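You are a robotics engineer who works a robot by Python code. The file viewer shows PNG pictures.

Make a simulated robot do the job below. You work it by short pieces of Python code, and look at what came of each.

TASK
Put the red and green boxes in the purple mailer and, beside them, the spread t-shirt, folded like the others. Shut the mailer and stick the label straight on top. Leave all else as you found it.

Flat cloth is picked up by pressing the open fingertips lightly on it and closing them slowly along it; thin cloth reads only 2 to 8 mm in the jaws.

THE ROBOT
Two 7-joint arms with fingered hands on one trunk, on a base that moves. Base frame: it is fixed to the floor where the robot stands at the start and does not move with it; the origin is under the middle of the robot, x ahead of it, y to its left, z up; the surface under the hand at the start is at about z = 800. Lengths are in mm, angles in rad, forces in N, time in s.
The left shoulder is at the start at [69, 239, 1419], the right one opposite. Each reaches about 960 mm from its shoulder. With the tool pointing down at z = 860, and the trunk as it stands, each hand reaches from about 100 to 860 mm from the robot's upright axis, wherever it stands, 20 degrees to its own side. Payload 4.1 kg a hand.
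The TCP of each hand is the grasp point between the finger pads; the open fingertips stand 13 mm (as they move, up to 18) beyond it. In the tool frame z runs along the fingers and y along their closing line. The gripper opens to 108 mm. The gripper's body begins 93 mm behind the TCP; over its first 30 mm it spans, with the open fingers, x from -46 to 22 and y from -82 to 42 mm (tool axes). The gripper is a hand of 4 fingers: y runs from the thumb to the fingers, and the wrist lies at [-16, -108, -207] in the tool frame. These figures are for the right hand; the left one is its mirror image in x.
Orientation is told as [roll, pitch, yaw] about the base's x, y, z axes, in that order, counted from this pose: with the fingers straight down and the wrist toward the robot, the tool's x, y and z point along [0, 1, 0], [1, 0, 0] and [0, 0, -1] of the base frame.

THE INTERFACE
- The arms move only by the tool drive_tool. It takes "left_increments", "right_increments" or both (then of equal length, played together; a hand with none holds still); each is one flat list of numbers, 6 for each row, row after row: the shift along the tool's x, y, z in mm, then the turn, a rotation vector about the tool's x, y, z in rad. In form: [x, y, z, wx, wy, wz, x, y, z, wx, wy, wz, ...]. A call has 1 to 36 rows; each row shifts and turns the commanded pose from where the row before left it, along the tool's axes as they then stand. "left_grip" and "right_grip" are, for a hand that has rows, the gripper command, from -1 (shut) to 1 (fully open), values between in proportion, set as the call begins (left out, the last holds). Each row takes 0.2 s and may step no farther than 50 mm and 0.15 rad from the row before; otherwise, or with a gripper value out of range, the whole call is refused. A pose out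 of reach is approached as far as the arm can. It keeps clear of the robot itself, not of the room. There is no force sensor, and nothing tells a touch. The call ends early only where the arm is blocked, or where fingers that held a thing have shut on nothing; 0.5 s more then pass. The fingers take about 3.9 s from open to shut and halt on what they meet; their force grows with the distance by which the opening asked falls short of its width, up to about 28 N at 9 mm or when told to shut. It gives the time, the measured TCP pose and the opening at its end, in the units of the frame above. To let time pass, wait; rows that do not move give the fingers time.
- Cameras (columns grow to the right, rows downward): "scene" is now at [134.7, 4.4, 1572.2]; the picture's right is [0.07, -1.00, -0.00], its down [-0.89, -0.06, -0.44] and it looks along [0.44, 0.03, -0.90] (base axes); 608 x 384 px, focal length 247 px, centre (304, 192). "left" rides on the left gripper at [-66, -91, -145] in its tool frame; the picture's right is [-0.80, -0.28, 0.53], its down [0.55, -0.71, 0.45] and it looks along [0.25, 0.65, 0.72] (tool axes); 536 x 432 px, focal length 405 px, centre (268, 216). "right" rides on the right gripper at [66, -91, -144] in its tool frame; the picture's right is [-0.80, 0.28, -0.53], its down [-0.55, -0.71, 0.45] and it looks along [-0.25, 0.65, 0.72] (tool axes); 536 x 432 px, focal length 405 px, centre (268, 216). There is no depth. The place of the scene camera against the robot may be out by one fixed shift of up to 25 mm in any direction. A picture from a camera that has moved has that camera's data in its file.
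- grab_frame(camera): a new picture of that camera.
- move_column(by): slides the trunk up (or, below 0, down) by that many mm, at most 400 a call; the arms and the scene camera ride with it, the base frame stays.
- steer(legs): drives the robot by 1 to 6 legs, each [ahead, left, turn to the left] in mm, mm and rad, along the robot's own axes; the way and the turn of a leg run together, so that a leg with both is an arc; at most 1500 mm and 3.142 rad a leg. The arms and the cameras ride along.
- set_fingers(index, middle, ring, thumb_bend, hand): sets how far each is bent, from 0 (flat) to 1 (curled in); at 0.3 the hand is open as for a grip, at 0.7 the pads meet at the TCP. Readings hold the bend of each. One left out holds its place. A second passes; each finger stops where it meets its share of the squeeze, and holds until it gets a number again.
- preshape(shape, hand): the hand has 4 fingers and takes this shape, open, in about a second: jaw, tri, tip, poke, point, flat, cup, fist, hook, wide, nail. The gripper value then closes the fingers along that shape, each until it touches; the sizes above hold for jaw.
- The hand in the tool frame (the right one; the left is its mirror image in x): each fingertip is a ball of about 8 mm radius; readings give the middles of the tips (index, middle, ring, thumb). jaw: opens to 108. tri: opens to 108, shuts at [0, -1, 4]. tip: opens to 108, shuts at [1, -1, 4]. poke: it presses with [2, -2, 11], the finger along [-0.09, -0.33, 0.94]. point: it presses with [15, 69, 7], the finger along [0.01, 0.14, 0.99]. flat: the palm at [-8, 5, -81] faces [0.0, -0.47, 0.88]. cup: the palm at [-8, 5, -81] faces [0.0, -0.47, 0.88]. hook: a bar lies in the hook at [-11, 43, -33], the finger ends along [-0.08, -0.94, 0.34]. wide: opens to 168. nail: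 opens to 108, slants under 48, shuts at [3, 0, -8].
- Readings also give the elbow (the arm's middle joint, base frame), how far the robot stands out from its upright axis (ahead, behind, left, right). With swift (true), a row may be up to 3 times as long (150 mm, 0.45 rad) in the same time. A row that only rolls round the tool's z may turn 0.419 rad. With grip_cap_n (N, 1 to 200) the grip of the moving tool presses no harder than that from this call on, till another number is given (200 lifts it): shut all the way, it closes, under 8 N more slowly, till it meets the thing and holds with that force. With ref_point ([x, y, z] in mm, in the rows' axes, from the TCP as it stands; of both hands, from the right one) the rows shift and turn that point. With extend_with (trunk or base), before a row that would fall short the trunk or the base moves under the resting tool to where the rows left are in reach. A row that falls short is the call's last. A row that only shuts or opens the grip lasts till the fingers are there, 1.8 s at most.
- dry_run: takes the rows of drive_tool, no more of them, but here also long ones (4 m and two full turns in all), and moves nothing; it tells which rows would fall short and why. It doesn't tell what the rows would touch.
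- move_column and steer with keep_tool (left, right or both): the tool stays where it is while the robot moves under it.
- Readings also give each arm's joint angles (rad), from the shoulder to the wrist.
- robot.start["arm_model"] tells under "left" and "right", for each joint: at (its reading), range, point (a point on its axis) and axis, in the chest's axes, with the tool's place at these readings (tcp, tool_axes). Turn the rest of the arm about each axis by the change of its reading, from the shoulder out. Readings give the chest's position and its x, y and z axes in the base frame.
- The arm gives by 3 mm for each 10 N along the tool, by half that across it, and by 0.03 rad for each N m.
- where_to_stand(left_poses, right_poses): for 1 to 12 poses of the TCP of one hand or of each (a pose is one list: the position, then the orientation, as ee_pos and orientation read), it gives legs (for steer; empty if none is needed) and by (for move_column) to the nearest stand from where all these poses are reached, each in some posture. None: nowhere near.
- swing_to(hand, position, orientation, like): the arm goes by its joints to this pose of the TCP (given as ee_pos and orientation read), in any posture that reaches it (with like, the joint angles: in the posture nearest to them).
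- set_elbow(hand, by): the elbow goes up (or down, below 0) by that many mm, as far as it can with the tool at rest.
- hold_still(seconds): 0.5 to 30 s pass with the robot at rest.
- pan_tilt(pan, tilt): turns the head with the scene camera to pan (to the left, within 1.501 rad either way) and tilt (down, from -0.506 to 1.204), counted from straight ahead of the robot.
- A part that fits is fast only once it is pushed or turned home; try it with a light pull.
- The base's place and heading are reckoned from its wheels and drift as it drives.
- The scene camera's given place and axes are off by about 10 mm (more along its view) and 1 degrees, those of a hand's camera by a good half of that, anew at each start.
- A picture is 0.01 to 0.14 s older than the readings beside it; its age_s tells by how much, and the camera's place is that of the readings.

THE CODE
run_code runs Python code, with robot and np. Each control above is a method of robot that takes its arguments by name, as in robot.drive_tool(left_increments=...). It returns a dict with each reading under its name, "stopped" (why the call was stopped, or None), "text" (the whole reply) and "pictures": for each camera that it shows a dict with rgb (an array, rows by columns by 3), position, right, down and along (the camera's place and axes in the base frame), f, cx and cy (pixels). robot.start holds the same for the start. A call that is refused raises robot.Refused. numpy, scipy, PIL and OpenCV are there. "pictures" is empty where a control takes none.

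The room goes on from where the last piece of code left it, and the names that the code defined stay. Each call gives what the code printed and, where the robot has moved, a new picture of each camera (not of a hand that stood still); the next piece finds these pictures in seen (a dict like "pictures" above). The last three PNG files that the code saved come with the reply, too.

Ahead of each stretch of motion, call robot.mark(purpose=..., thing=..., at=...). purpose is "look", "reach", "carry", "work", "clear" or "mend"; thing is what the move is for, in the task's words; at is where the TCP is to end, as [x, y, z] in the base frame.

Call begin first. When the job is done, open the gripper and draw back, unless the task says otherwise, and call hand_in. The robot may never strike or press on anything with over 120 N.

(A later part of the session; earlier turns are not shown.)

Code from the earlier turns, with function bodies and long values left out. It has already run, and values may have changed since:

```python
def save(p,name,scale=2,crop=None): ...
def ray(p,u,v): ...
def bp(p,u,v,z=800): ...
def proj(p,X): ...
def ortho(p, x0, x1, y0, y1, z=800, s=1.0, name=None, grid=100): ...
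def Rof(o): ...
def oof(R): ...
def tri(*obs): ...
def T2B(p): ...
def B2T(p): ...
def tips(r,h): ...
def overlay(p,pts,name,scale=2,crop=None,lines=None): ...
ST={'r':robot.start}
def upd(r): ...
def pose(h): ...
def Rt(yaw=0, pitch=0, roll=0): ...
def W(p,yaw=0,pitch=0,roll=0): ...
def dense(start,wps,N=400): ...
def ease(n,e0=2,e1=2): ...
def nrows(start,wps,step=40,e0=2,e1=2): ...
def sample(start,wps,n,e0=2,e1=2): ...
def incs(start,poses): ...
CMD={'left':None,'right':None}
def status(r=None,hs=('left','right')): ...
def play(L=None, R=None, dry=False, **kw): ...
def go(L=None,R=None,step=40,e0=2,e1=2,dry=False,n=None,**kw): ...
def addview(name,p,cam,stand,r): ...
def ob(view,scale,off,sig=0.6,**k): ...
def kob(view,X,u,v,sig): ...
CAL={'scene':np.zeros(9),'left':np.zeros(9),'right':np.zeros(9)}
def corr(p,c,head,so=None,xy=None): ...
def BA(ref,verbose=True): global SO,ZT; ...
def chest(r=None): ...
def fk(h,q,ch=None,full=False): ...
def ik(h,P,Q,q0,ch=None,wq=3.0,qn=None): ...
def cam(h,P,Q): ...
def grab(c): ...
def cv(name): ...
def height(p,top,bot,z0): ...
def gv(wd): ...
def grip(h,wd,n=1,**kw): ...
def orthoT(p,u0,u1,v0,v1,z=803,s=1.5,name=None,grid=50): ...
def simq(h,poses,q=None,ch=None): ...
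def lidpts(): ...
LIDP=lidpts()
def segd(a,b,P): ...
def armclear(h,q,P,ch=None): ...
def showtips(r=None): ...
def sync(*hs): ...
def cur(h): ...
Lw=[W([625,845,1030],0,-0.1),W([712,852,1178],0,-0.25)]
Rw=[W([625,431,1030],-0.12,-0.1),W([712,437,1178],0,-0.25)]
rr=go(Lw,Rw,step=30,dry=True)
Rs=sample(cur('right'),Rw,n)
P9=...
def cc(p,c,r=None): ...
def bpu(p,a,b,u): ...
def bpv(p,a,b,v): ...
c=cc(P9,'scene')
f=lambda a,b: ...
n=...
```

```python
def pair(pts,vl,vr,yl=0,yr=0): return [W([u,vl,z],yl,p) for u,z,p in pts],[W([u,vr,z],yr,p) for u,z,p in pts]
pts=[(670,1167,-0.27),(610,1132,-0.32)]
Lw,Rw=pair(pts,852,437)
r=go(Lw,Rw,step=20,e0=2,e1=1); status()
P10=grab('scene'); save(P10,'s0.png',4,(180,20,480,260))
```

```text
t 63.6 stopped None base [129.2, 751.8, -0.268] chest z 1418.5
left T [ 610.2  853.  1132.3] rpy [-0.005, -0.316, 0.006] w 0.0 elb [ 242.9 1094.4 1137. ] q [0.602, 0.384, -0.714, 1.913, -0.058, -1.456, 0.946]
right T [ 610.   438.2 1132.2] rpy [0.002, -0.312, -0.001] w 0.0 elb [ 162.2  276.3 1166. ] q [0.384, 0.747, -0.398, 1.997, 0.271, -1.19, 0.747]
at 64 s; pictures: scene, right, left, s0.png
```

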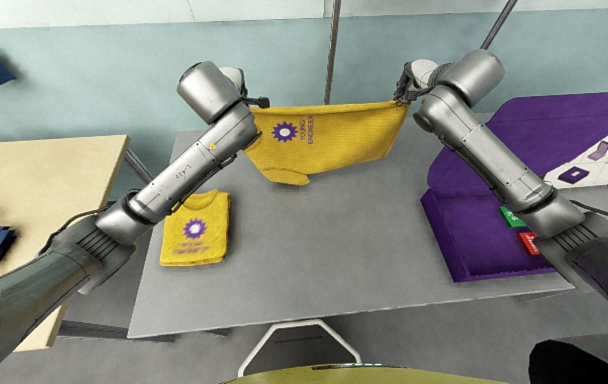

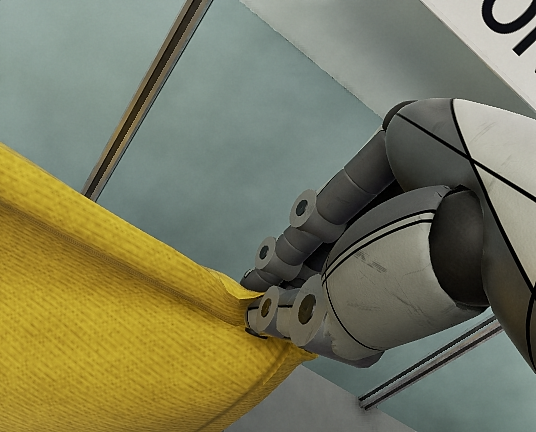

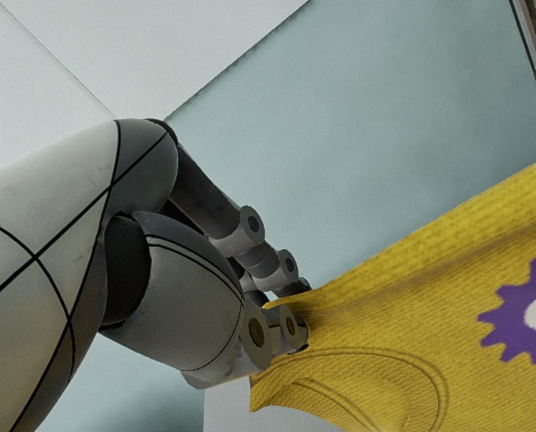

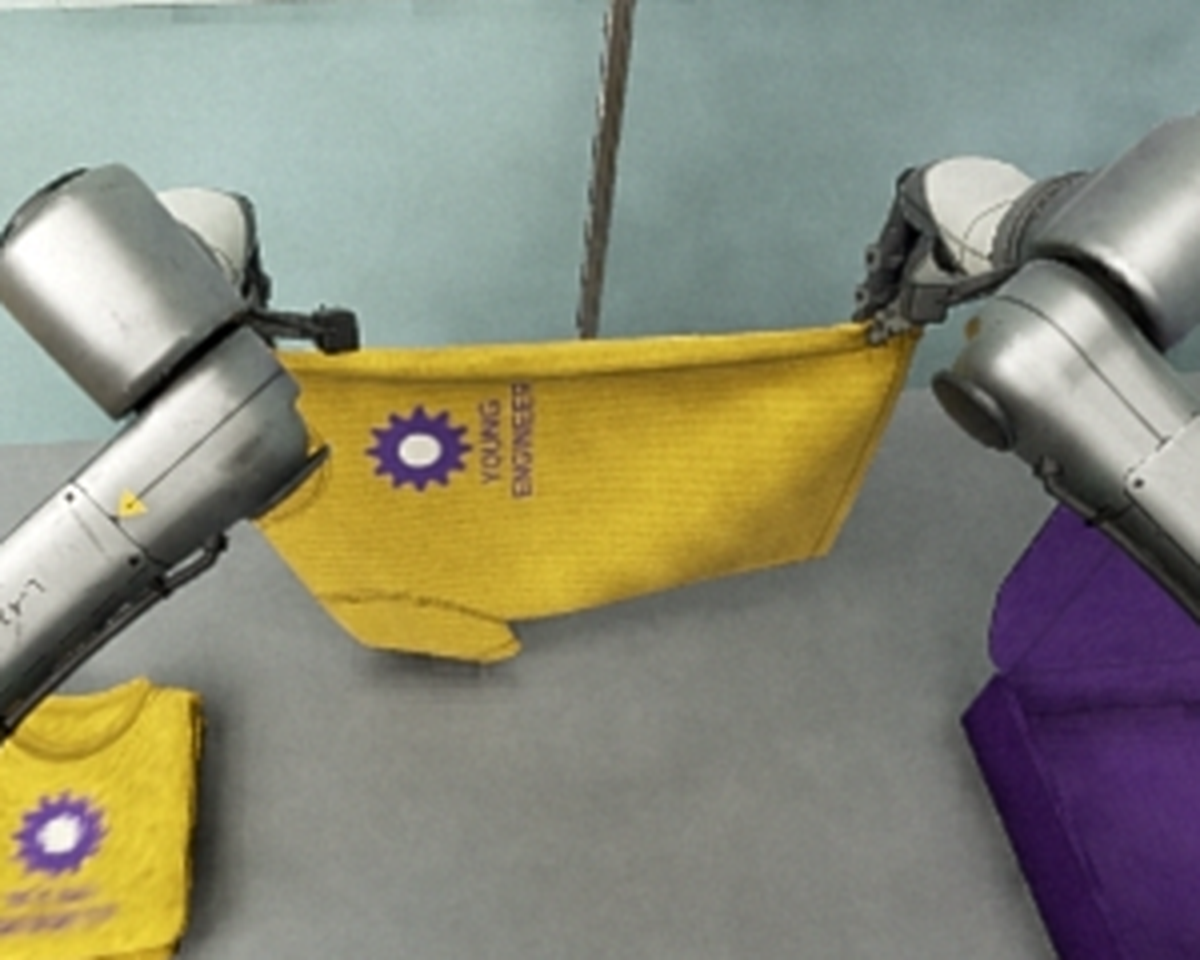

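```python
pts=[(520,1055,-0.4),(405,940,-0.5),(315,858,-0.55)]
Lw,Rw=pair(pts,852,437)
rr=go(Lw,Rw,step=24,dry=True)
n=nrows(cur('right'),Rw,30);Rs=sample(cur('right'),Rw,n)
print([min(round(v) for v in armclear('right',q,LIDP).values()) for q,e in simq('right',Rs)])
if 'every row is in reach' in rr['text']:
    r=go(Lw,Rw,step=24,e0=1,e1=2); status()
    P11=grab('scene'); orthoT(cc(P11,'scene'),150,800,280,1000,805,1.6,'s0.png');
```

```text
every row is in reach
left fingertips at the last pose, as now bent (base frame): [[533.0, 726.0, 857.0], [538.0, 745.0, 856.0], [539.0, 761.0, 859.0], [522.0, 738.0, 849.0]]
right fingertips at the last pose, as now bent (base frame): [[428.0, 344.0, 857.0], [423.0, 328.0, 856.0], [413.0, 310.0, 859.0], [416.0, 339.0, 851.0]]
[95, 82, 66, 58, 58, 66, 81, 97, 115, 134, 154, 174, 195, 217, 232, 239]
t 70.6 stopped None base [129.2, 751.8, -0.268] chest z 1418.8
left T [315.4 851.  858.8] rpy [-0.007, -0.546, 0.01] w 0.0 elb [ -55.7 1138.4 1066. ] q [-0.157, 0.461, -1.089, 1.689, -1.267, -0.991, 1.773]
right T [314.5 436.2 859.3] rpy [-0.002, -0.545, 0.005] w 0.0 elb [-199.   467.9 1088. ] q [-0.583, 0.175, -0.15, 1.789, -0.585, -0.019, 0.709]
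at 71 s; pictures: scene, right, left, s0.png
```

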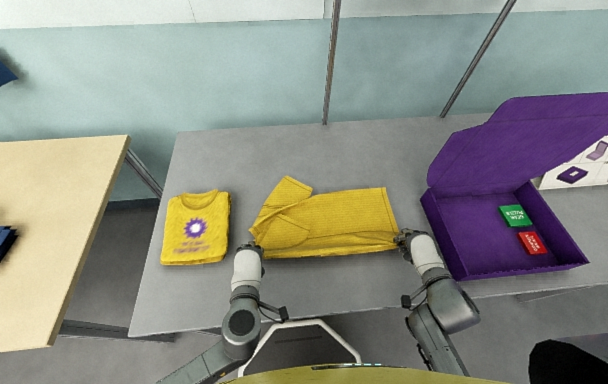

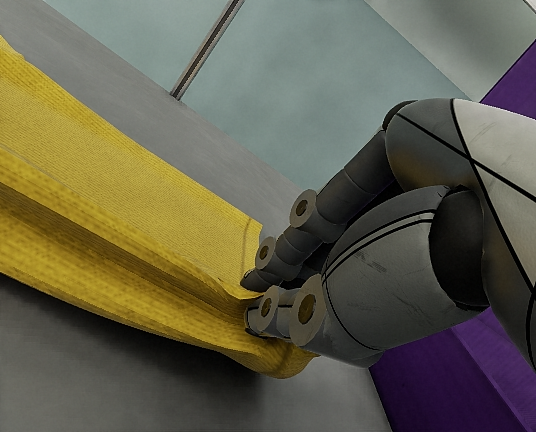

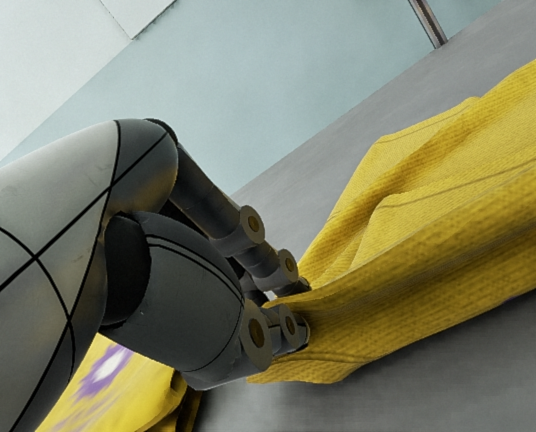

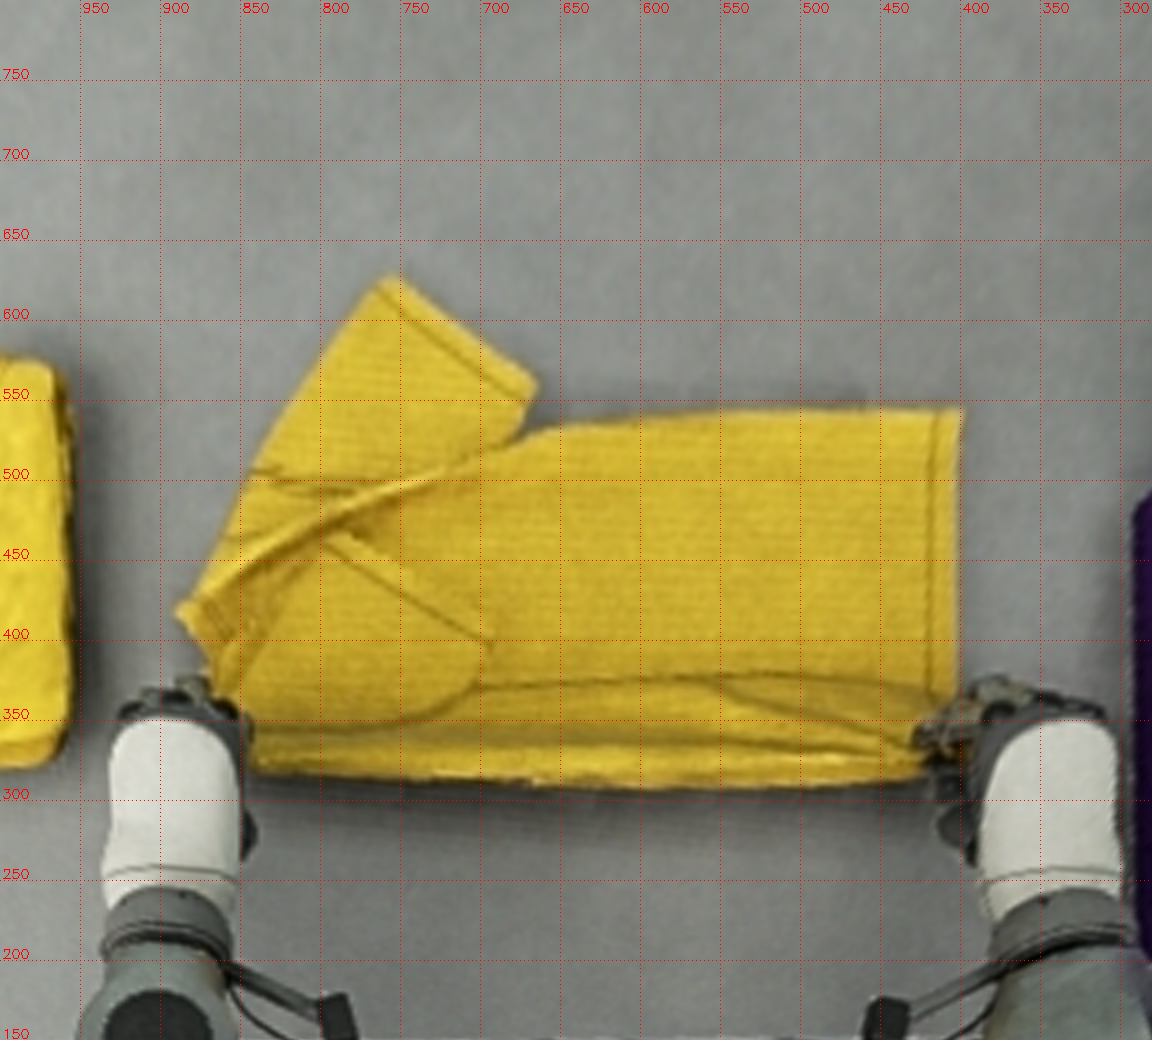

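```python
save(P11,'s0.png',8,(235,165,435,285))
save(seen['right'],'s1.png',3,(0,0,400,432))
save(seen['left'],'s2.png',3,(150,0,536,432))
```

```text
at 71 s; pictures: s0.png, s1.png, s2.png
```

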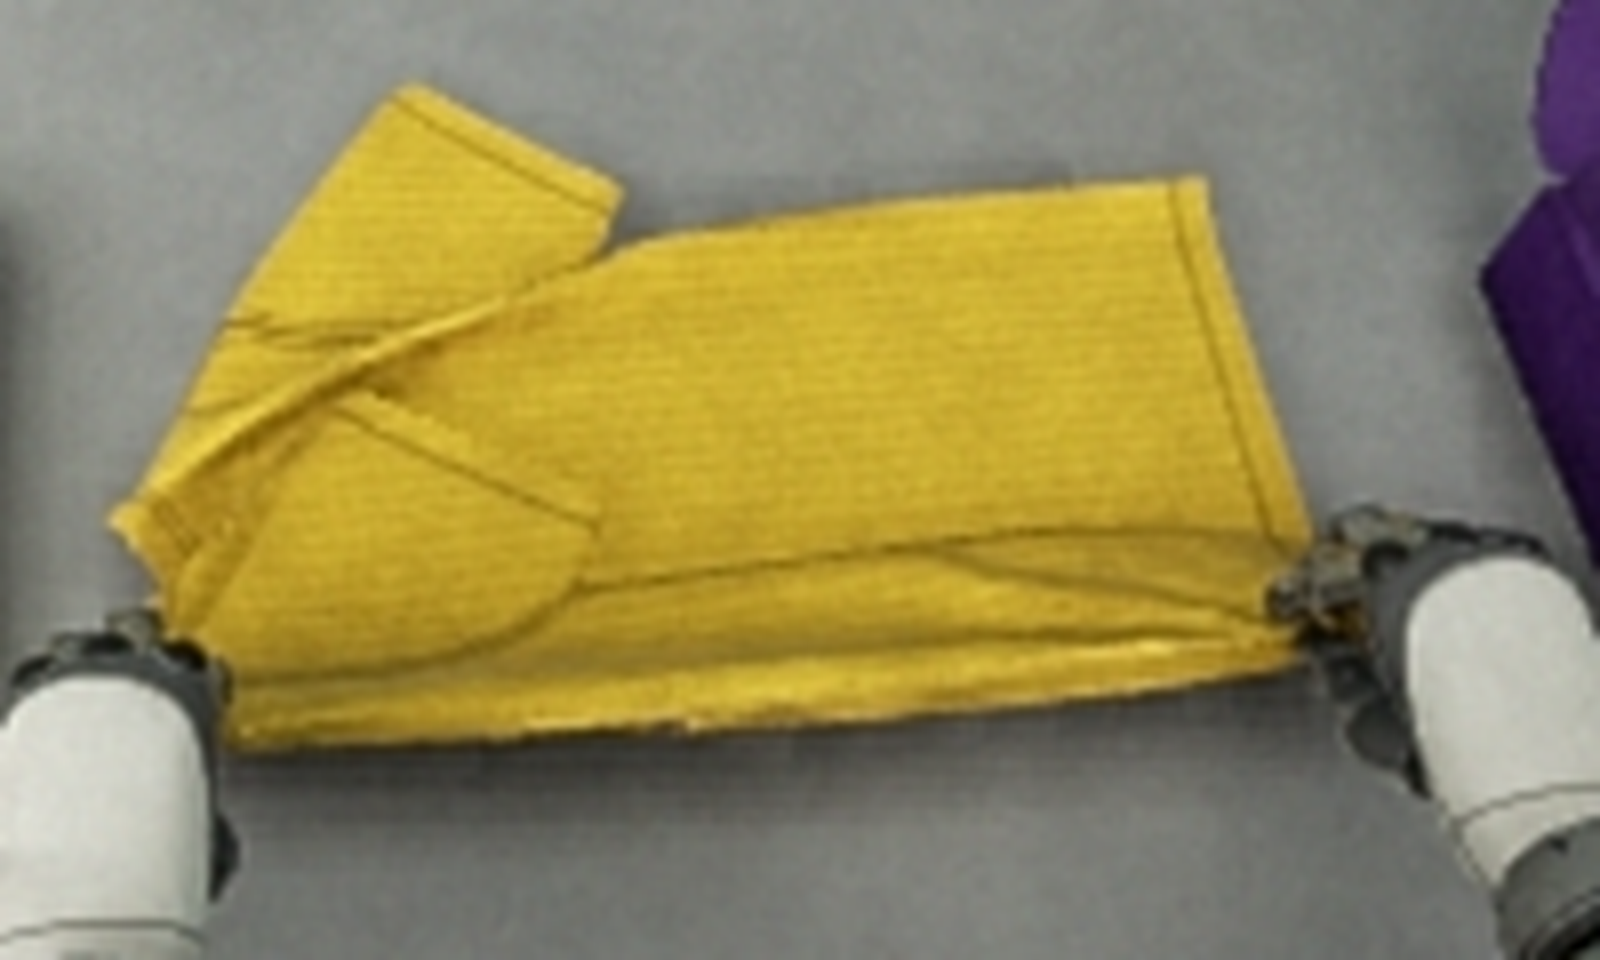

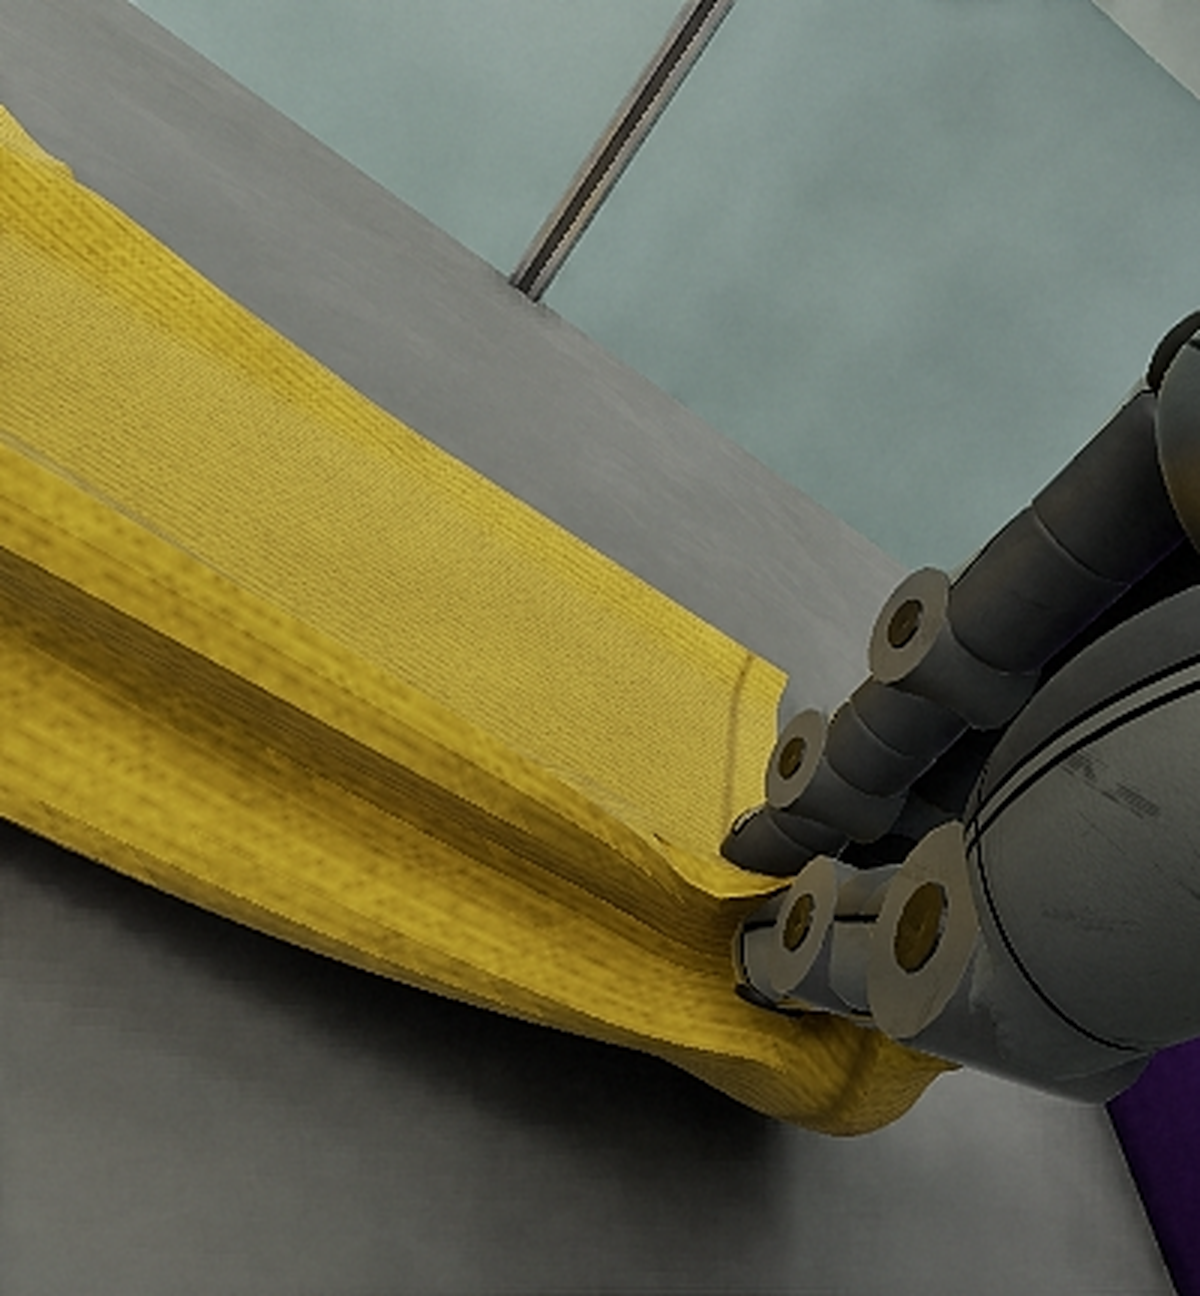

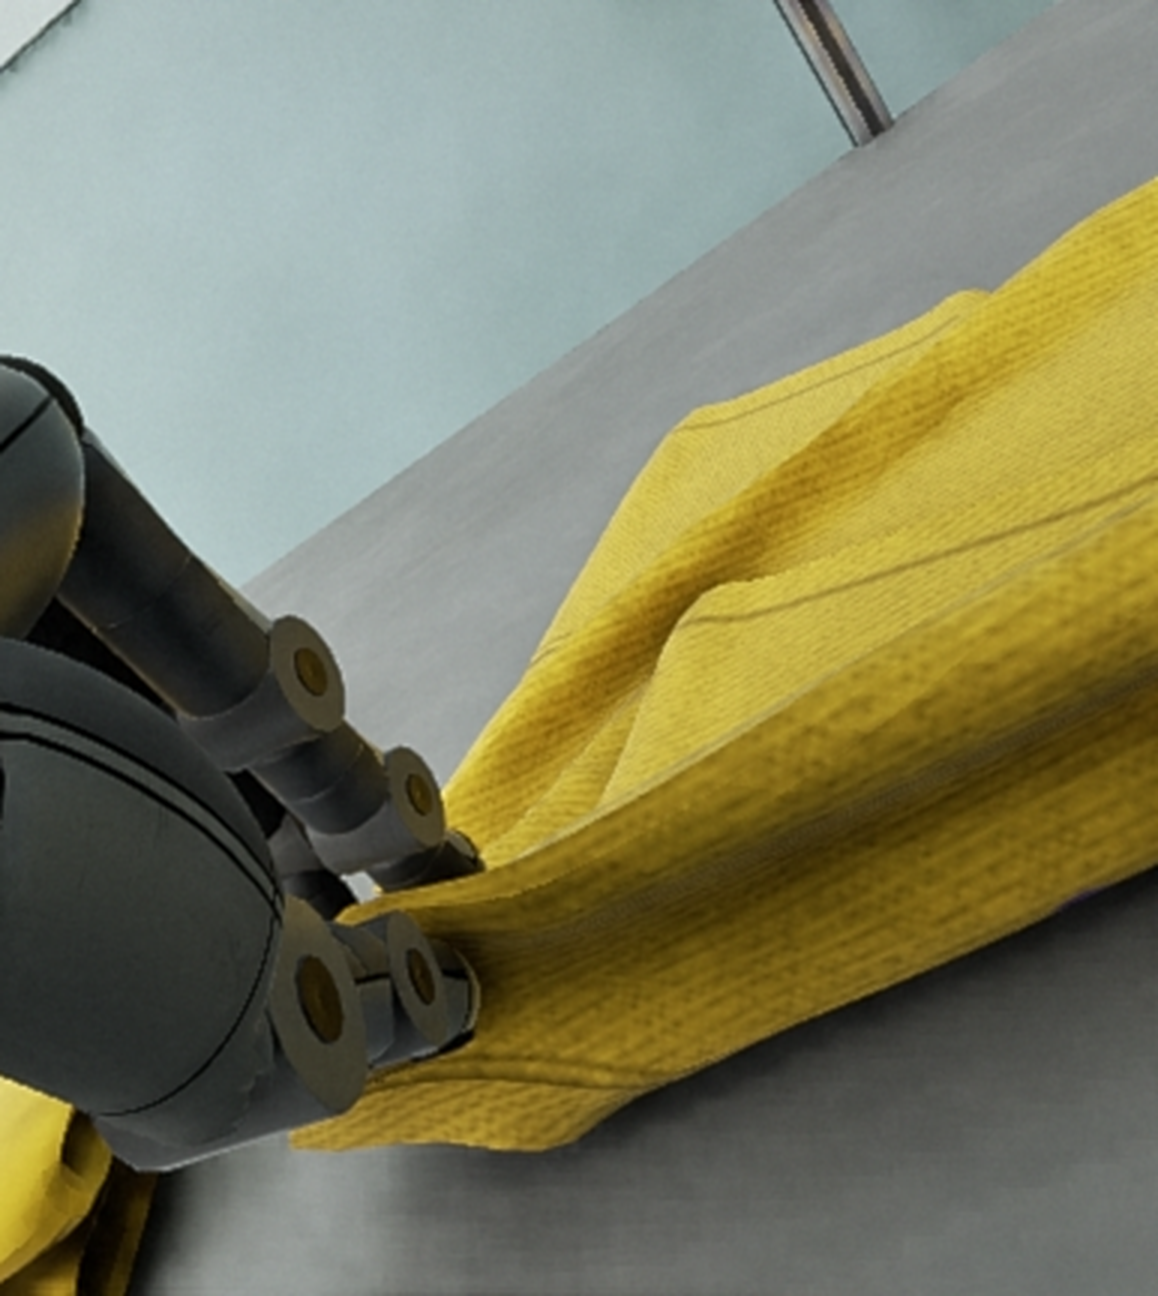

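```python
pts=[(275,840,-0.52),(245,829,-0.5)]
Lw,Rw=pair(pts,852,437)
rr=go(Lw,Rw,step=15,dry=True)
if 'every row is in reach' in rr['text']:
    r=go(Lw,Rw,step=15,e0=1,e1=2); status()
    P12=grab('scene'); orthoT(cc(P12,'scene'),150,700,330,980,805,2,'s0.png');
```

```text
every row is in reach
left fingertips at the last pose, as now bent (base frame): [[465.0, 744.0, 827.0], [470.0, 764.0, 826.0], [471.0, 780.0, 830.0], [453.0, 757.0, 821.0]]
right fingertips at the last pose, as now bent (base frame): [[360.0, 362.0, 827.0], [355.0, 347.0, 827.0], [345.0, 329.0, 830.0], [347.0, 357.0, 823.0]]
t 76.2 stopped None base [129.2, 751.8, -0.268] chest z 1418.9
left T [244.7 850.8 830.3] rpy [-0.0, -0.503, 0.006] w 0.0 elb [ -92.9 1141.6 1075. ] q [-0.248, 0.478, -1.152, 1.658, -1.36, -1.03, 1.861]
right T [244.1 436.3 830.6] rpy [0.003, -0.503, -0.001] w 0.0 elb [-240.1  492.8 1111. ] q [-0.709, 0.126, -0.12, 1.759, -0.581, 0.103, 0.656]
at 76 s; pictures: scene, right, left, s0.png
```

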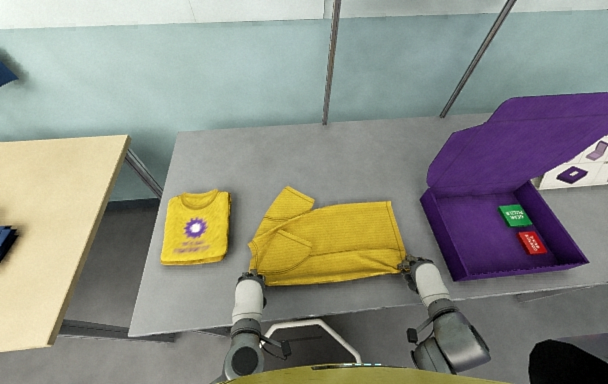

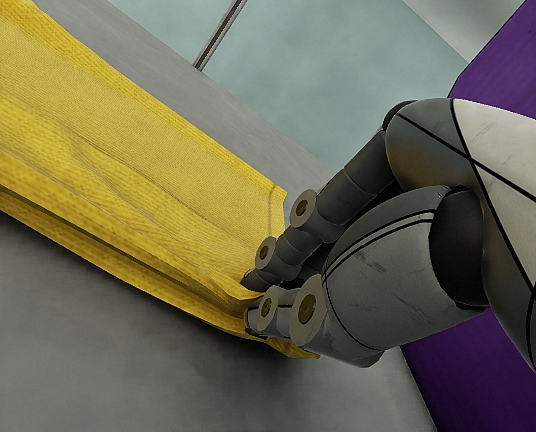

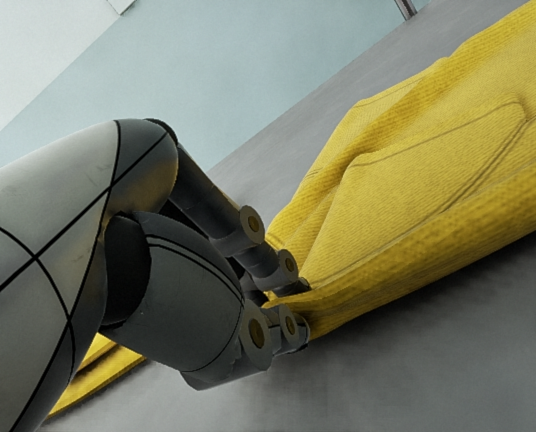

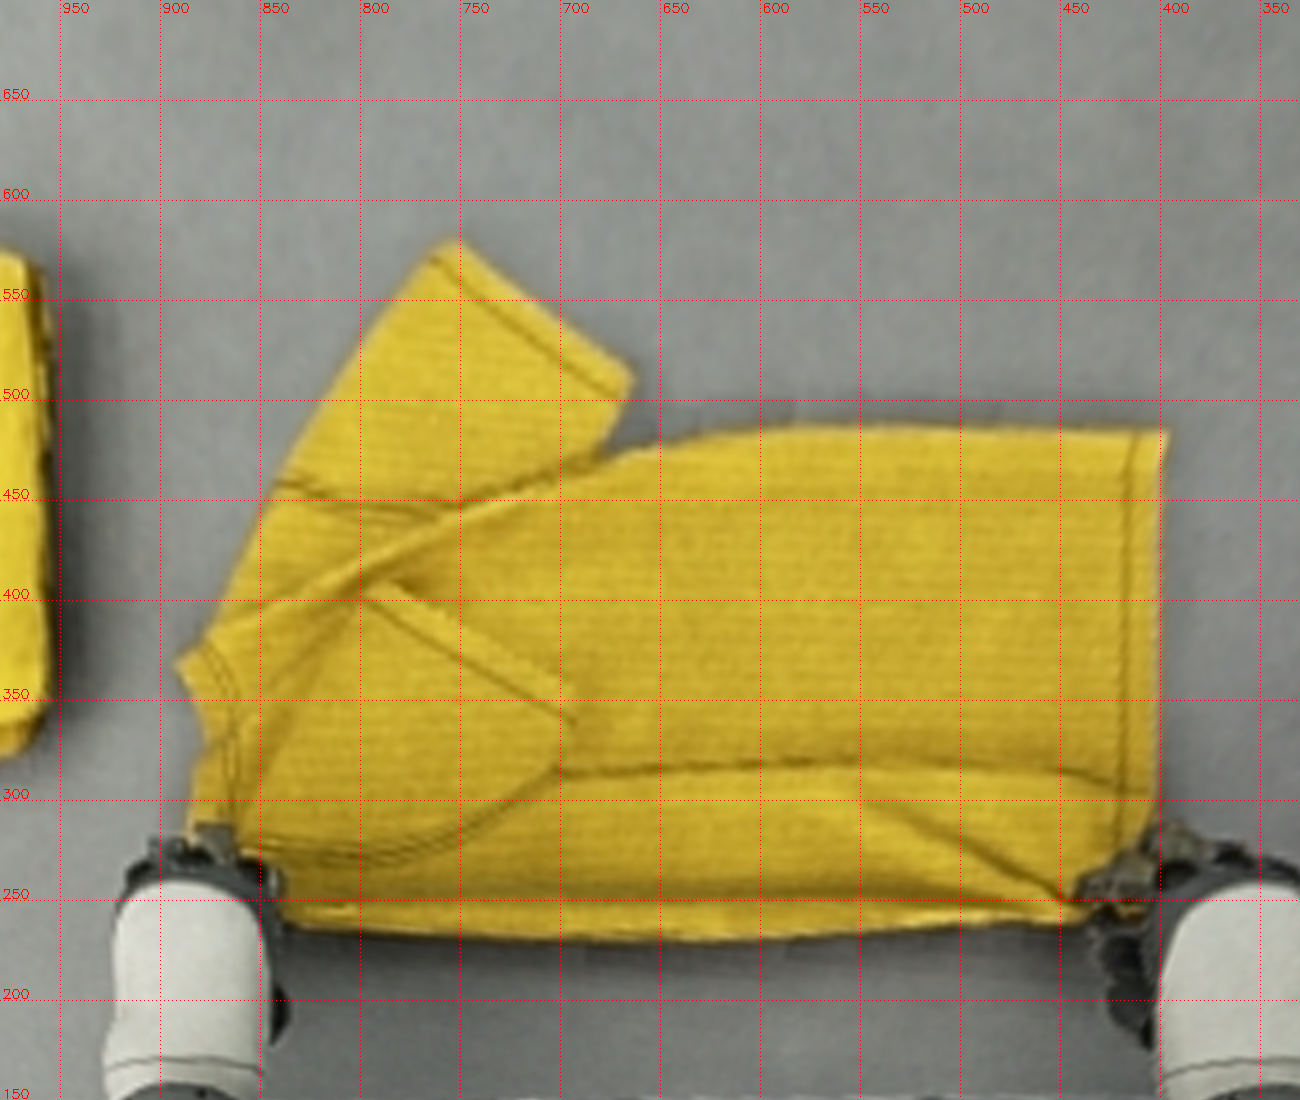

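```python
robot.mark(purpose="clear",thing="spread t-shirt",at=T2B([230,437,900]).tolist())
r=grip(['left','right'],32)
pts=[(218,836,-0.45),(215,875,-0.3),(250,925,-0.2)]
Lw,Rw=pair(pts,852,437)
r=go(Lw,Rw,step=22,e0=2,e1=1); status()
P13=grab('scene'); orthoT(cc(P13,'scene'),150,700,330,980,805,2,'s0.png');
```

```text
t 80.1 stopped None base [129.2, 751.8, -0.268] chest z 1419.4
left T [249.8 850.5 926.8] rpy [-0.0, -0.199, 0.005] w 32.0 elb [ -95.8 1133.5 1072. ] q [-0.257, 0.452, -1.101, 2.157, -0.785, -1.257, 1.178]
right T [249.7 436.1 925.7] rpy [0.002, -0.197, 0.003] w 32.0 elb [-208.8  308.5 1164. ] q [-0.634, 0.658, -0.436, 2.25, -0.353, -0.705, 0.864]
at 80 s; pictures: scene, right, left, s0.png
```

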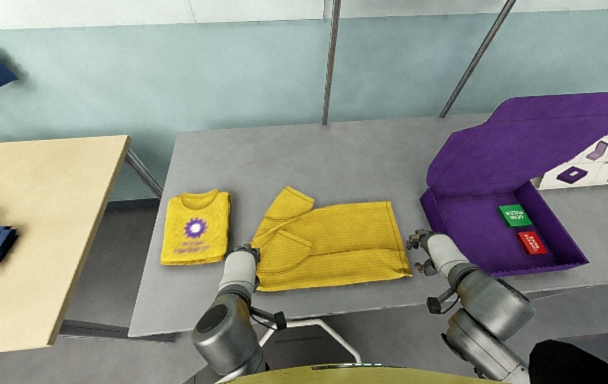

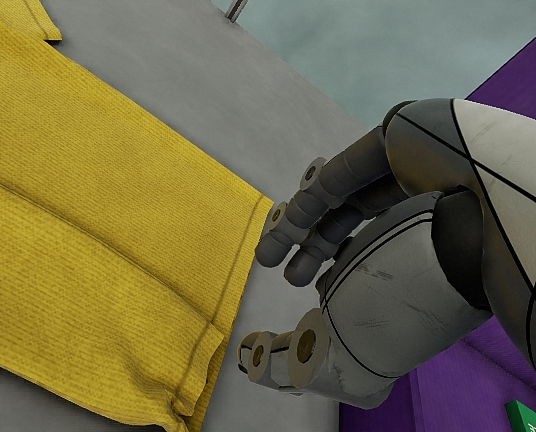

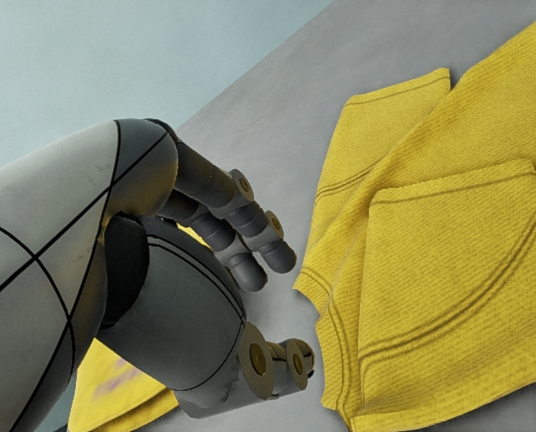

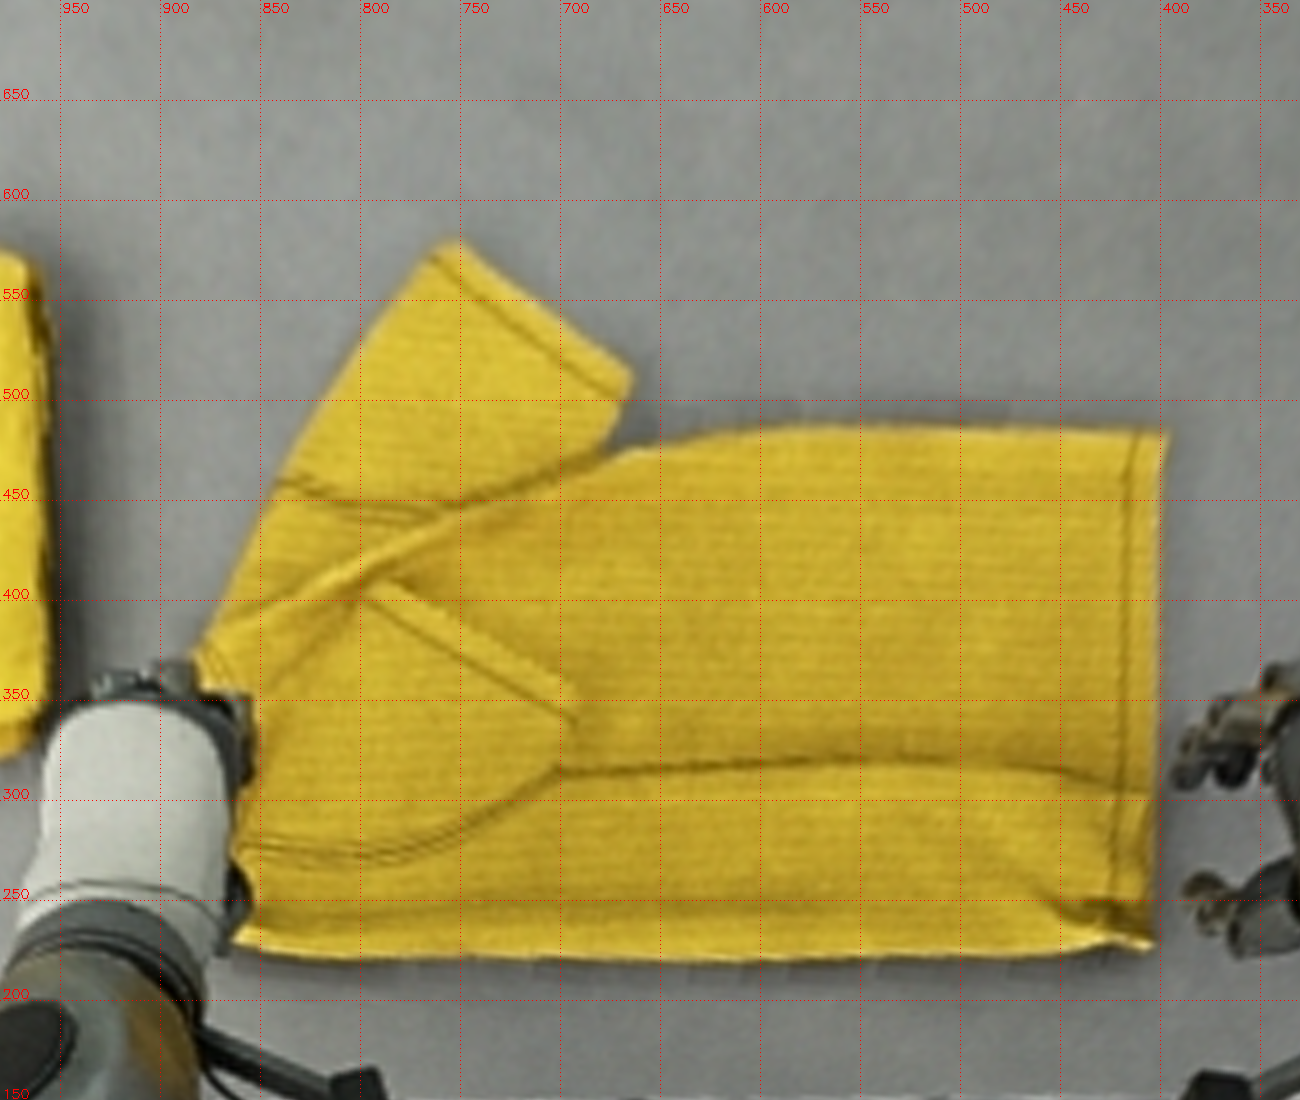

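```python
sync()
Lw=[W([440,775,890],0,-0.06),W([530,753,845],0,-0.01),W([536,752,812],0,-0.01)]
Rw=[W([390,430,885],0,-0.08),W([450,428,845],0,-0.02),W([455,428,812],0,-0.02)]
robot.mark(purpose="reach",thing="spread t-shirt",at=Lw[-1][0].tolist())
r=go(Lw,Rw,step=38,e0=1,e1=4,left_grip=gv(38),right_grip=gv(38)); status(); showtips()
```

```text
t 82.9 stopped None base [129.2, 751.8, -0.268] chest z 1419.3
left T [537.2 750.7 814. ] rpy [-0.004, -0.01, -0.001] w 38.2 elb [ 176.6  988.9 1079. ] q [0.438, 0.086, -0.935, 1.18, -0.199, -1.021, 1.159]
right T [455.7 427.5 814.5] rpy [-0.005, -0.019, 0.005] w 37.8 elb [  27.9  311.7 1096. ] q [0.014, 0.606, -0.576, 1.653, 0.059, -0.799, 0.766]
left tips [[564.9, 741.3, 810.2], [564.1, 760.2, 810.4], [564.8, 777.2, 815.0], [510.1, 752.7, 811.0]] tool [[-9.3, 27.6, 4.1], [9.5, 26.8, 3.8], [26.5, 27.6, -0.8], [2.0, -27.2, 2.7]]
right tips [[482.3, 435.9, 810.7], [482.8, 417.2, 811.0], [482.2, 400.6, 815.5], [428.4, 425.5, 810.7]] tool [[8.3, 26.6, 4.3], [-10.4, 27.0, 4.1], [-27.1, 26.4, -0.4], [-1.9, -27.3, 3.3]]
at 83 s; pictures: scene, right, left
```

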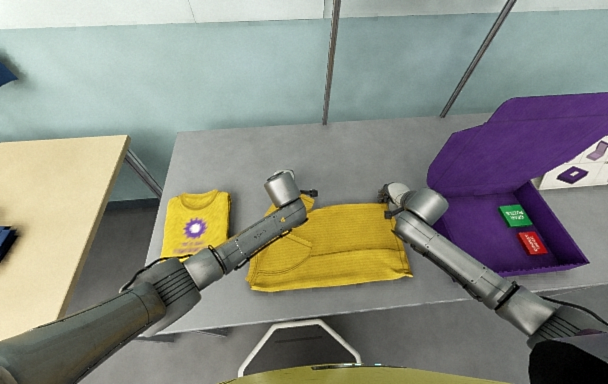

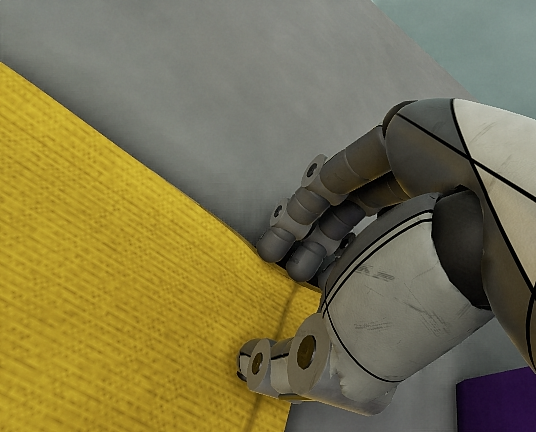

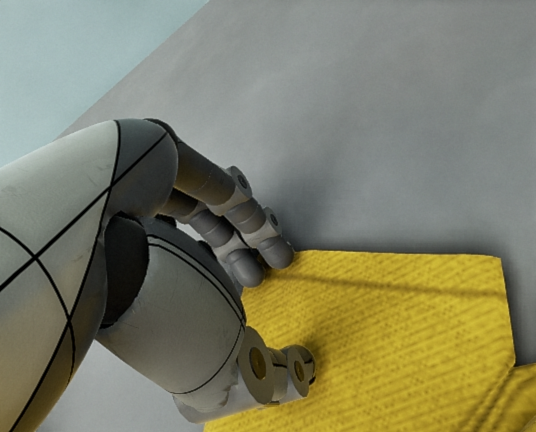

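```python
c=cc(seen['right'],'right'); overlay(c,tips(ST['r'],'right')-[0,0,8],'s0.png',6,(170,170,370,400))
for a,b in [(0,62),(150,172),(240,240),(320,290),(290,405)]: print(B2T(bp(c,a,b,804)),B2T(bp(c,a,b,812)))
```

```text
[490.4 578.4 804. ] [483.6 574.  812. ]
[486.  502.8 804. ] [479.4 502.4 812. ]
[481.9 450.  804. ] [475.5 452.4 812. ]
[483.6 399.2 804. ] [477.1 404.3 812. ]
[423. 401. 804.] [419.7 406.  812. ]
at 83 s; pictures: s0.png
```

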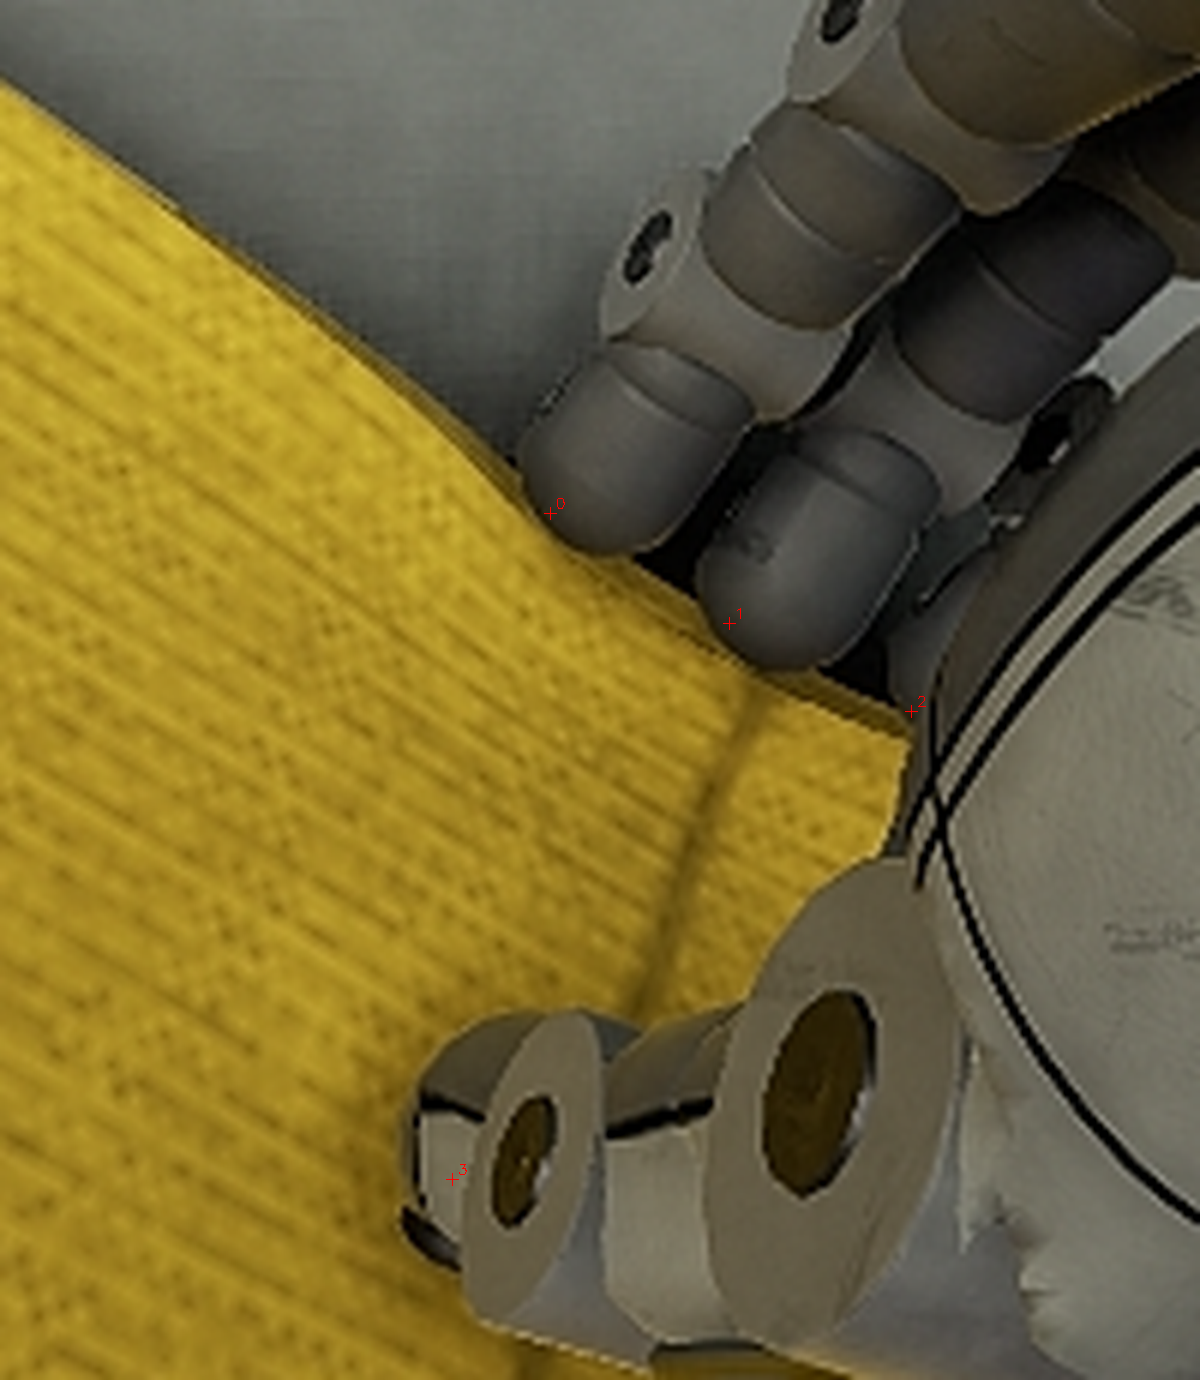

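```python
r=go([W([521,752,812],0,-0.01)],[W([440,428,812],0,-0.02)],n=7,e0=0,e1=0,left_grip=-1,right_grip=-1); status(); showtips()
if max(r['left_gripper_width'],r['right_gripper_width'])>5:
    r=grip(['left','right'],0); status(); showtips()
```

```text
t 84.9 stopped None base [129.2, 751.8, -0.268] chest z 1419.2
left T [523.4 750.6 814.8] rpy [-0.004, -0.012, -0.001] w 0.0 elb [ 165.1  993.  1073. ] q [0.407, 0.093, -0.939, 1.229, -0.22, -1.045, 1.159]
right T [442.2 427.2 815.1] rpy [-0.005, -0.021, 0.005] w 0.0 elb [  14.8  310.2 1096. ] q [-0.021, 0.611, -0.569, 1.684, 0.042, -0.799, 0.77]
left tips [[526.5, 740.8, 809.8], [524.6, 760.2, 809.6], [523.5, 777.7, 813.2], [510.5, 750.8, 810.7]] tool [[-9.8, 3.1, 5.1], [9.6, 1.2, 5.2], [27.1, 0.1, 1.5], [0.2, -12.9, 3.9]]
right tips [[448.5, 436.2, 810.8], [446.1, 417.2, 809.3], [443.5, 400.6, 814.8], [432.0, 426.4, 810.8]] tool [[9.0, 6.3, 4.4], [-10.0, 3.8, 5.9], [-26.6, 1.2, 0.5], [-0.7, -10.3, 4.1]]
at 85 s; pictures: scene, right, left
```

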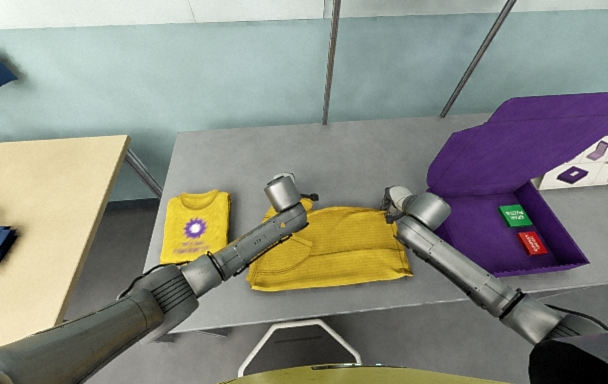

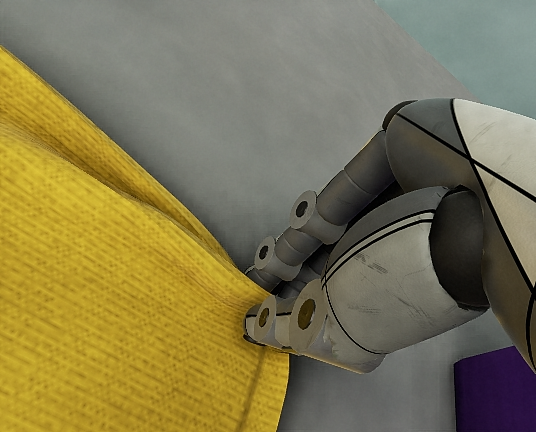

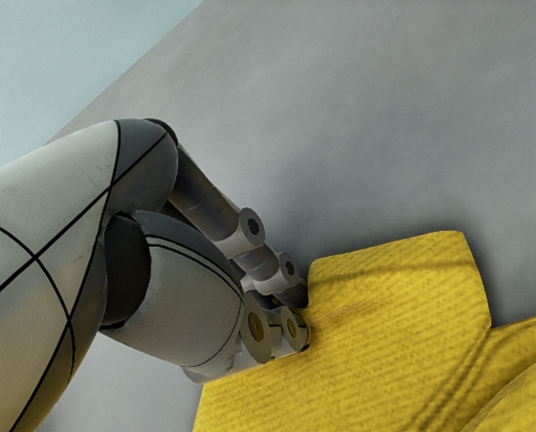

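```python
robot.mark(purpose="work",thing="spread t-shirt",at=T2B([300,775,828]).tolist())
Lw=[W([514,762,855],0,-0.08),W([478,773,905],0,-0.2),W([425,776,926],0,-0.32)]
Rw=[W([438,428,826],0,-0.08),W([430,428,838],0,-0.2),W([416,428,846],0,-0.32)]
r=go(Lw,Rw,step=20,e0=2,e1=1); status()
P14=grab('scene'); save(P14,'s0.png',7,(235,160,435,310))
```

```text
t 88.3 stopped None base [129.2, 751.8, -0.268] chest z 1419.1
left T [425.4 775.8 925.6] rpy [-0.002, -0.319, 0.003] w 0.0 elb [  64.3 1064.7 1048. ] q [0.138, 0.26, -1.049, 1.798, -0.649, -1.23, 1.244]
right T [416.3 428.1 846.1] rpy [-0.003, -0.323, 0.001] w 0.0 elb [ -77.5  355.2 1077. ] q [-0.257, 0.466, -0.389, 1.744, -0.342, -0.487, 0.826]
at 88 s; pictures: scene, right, left, s0.png
```

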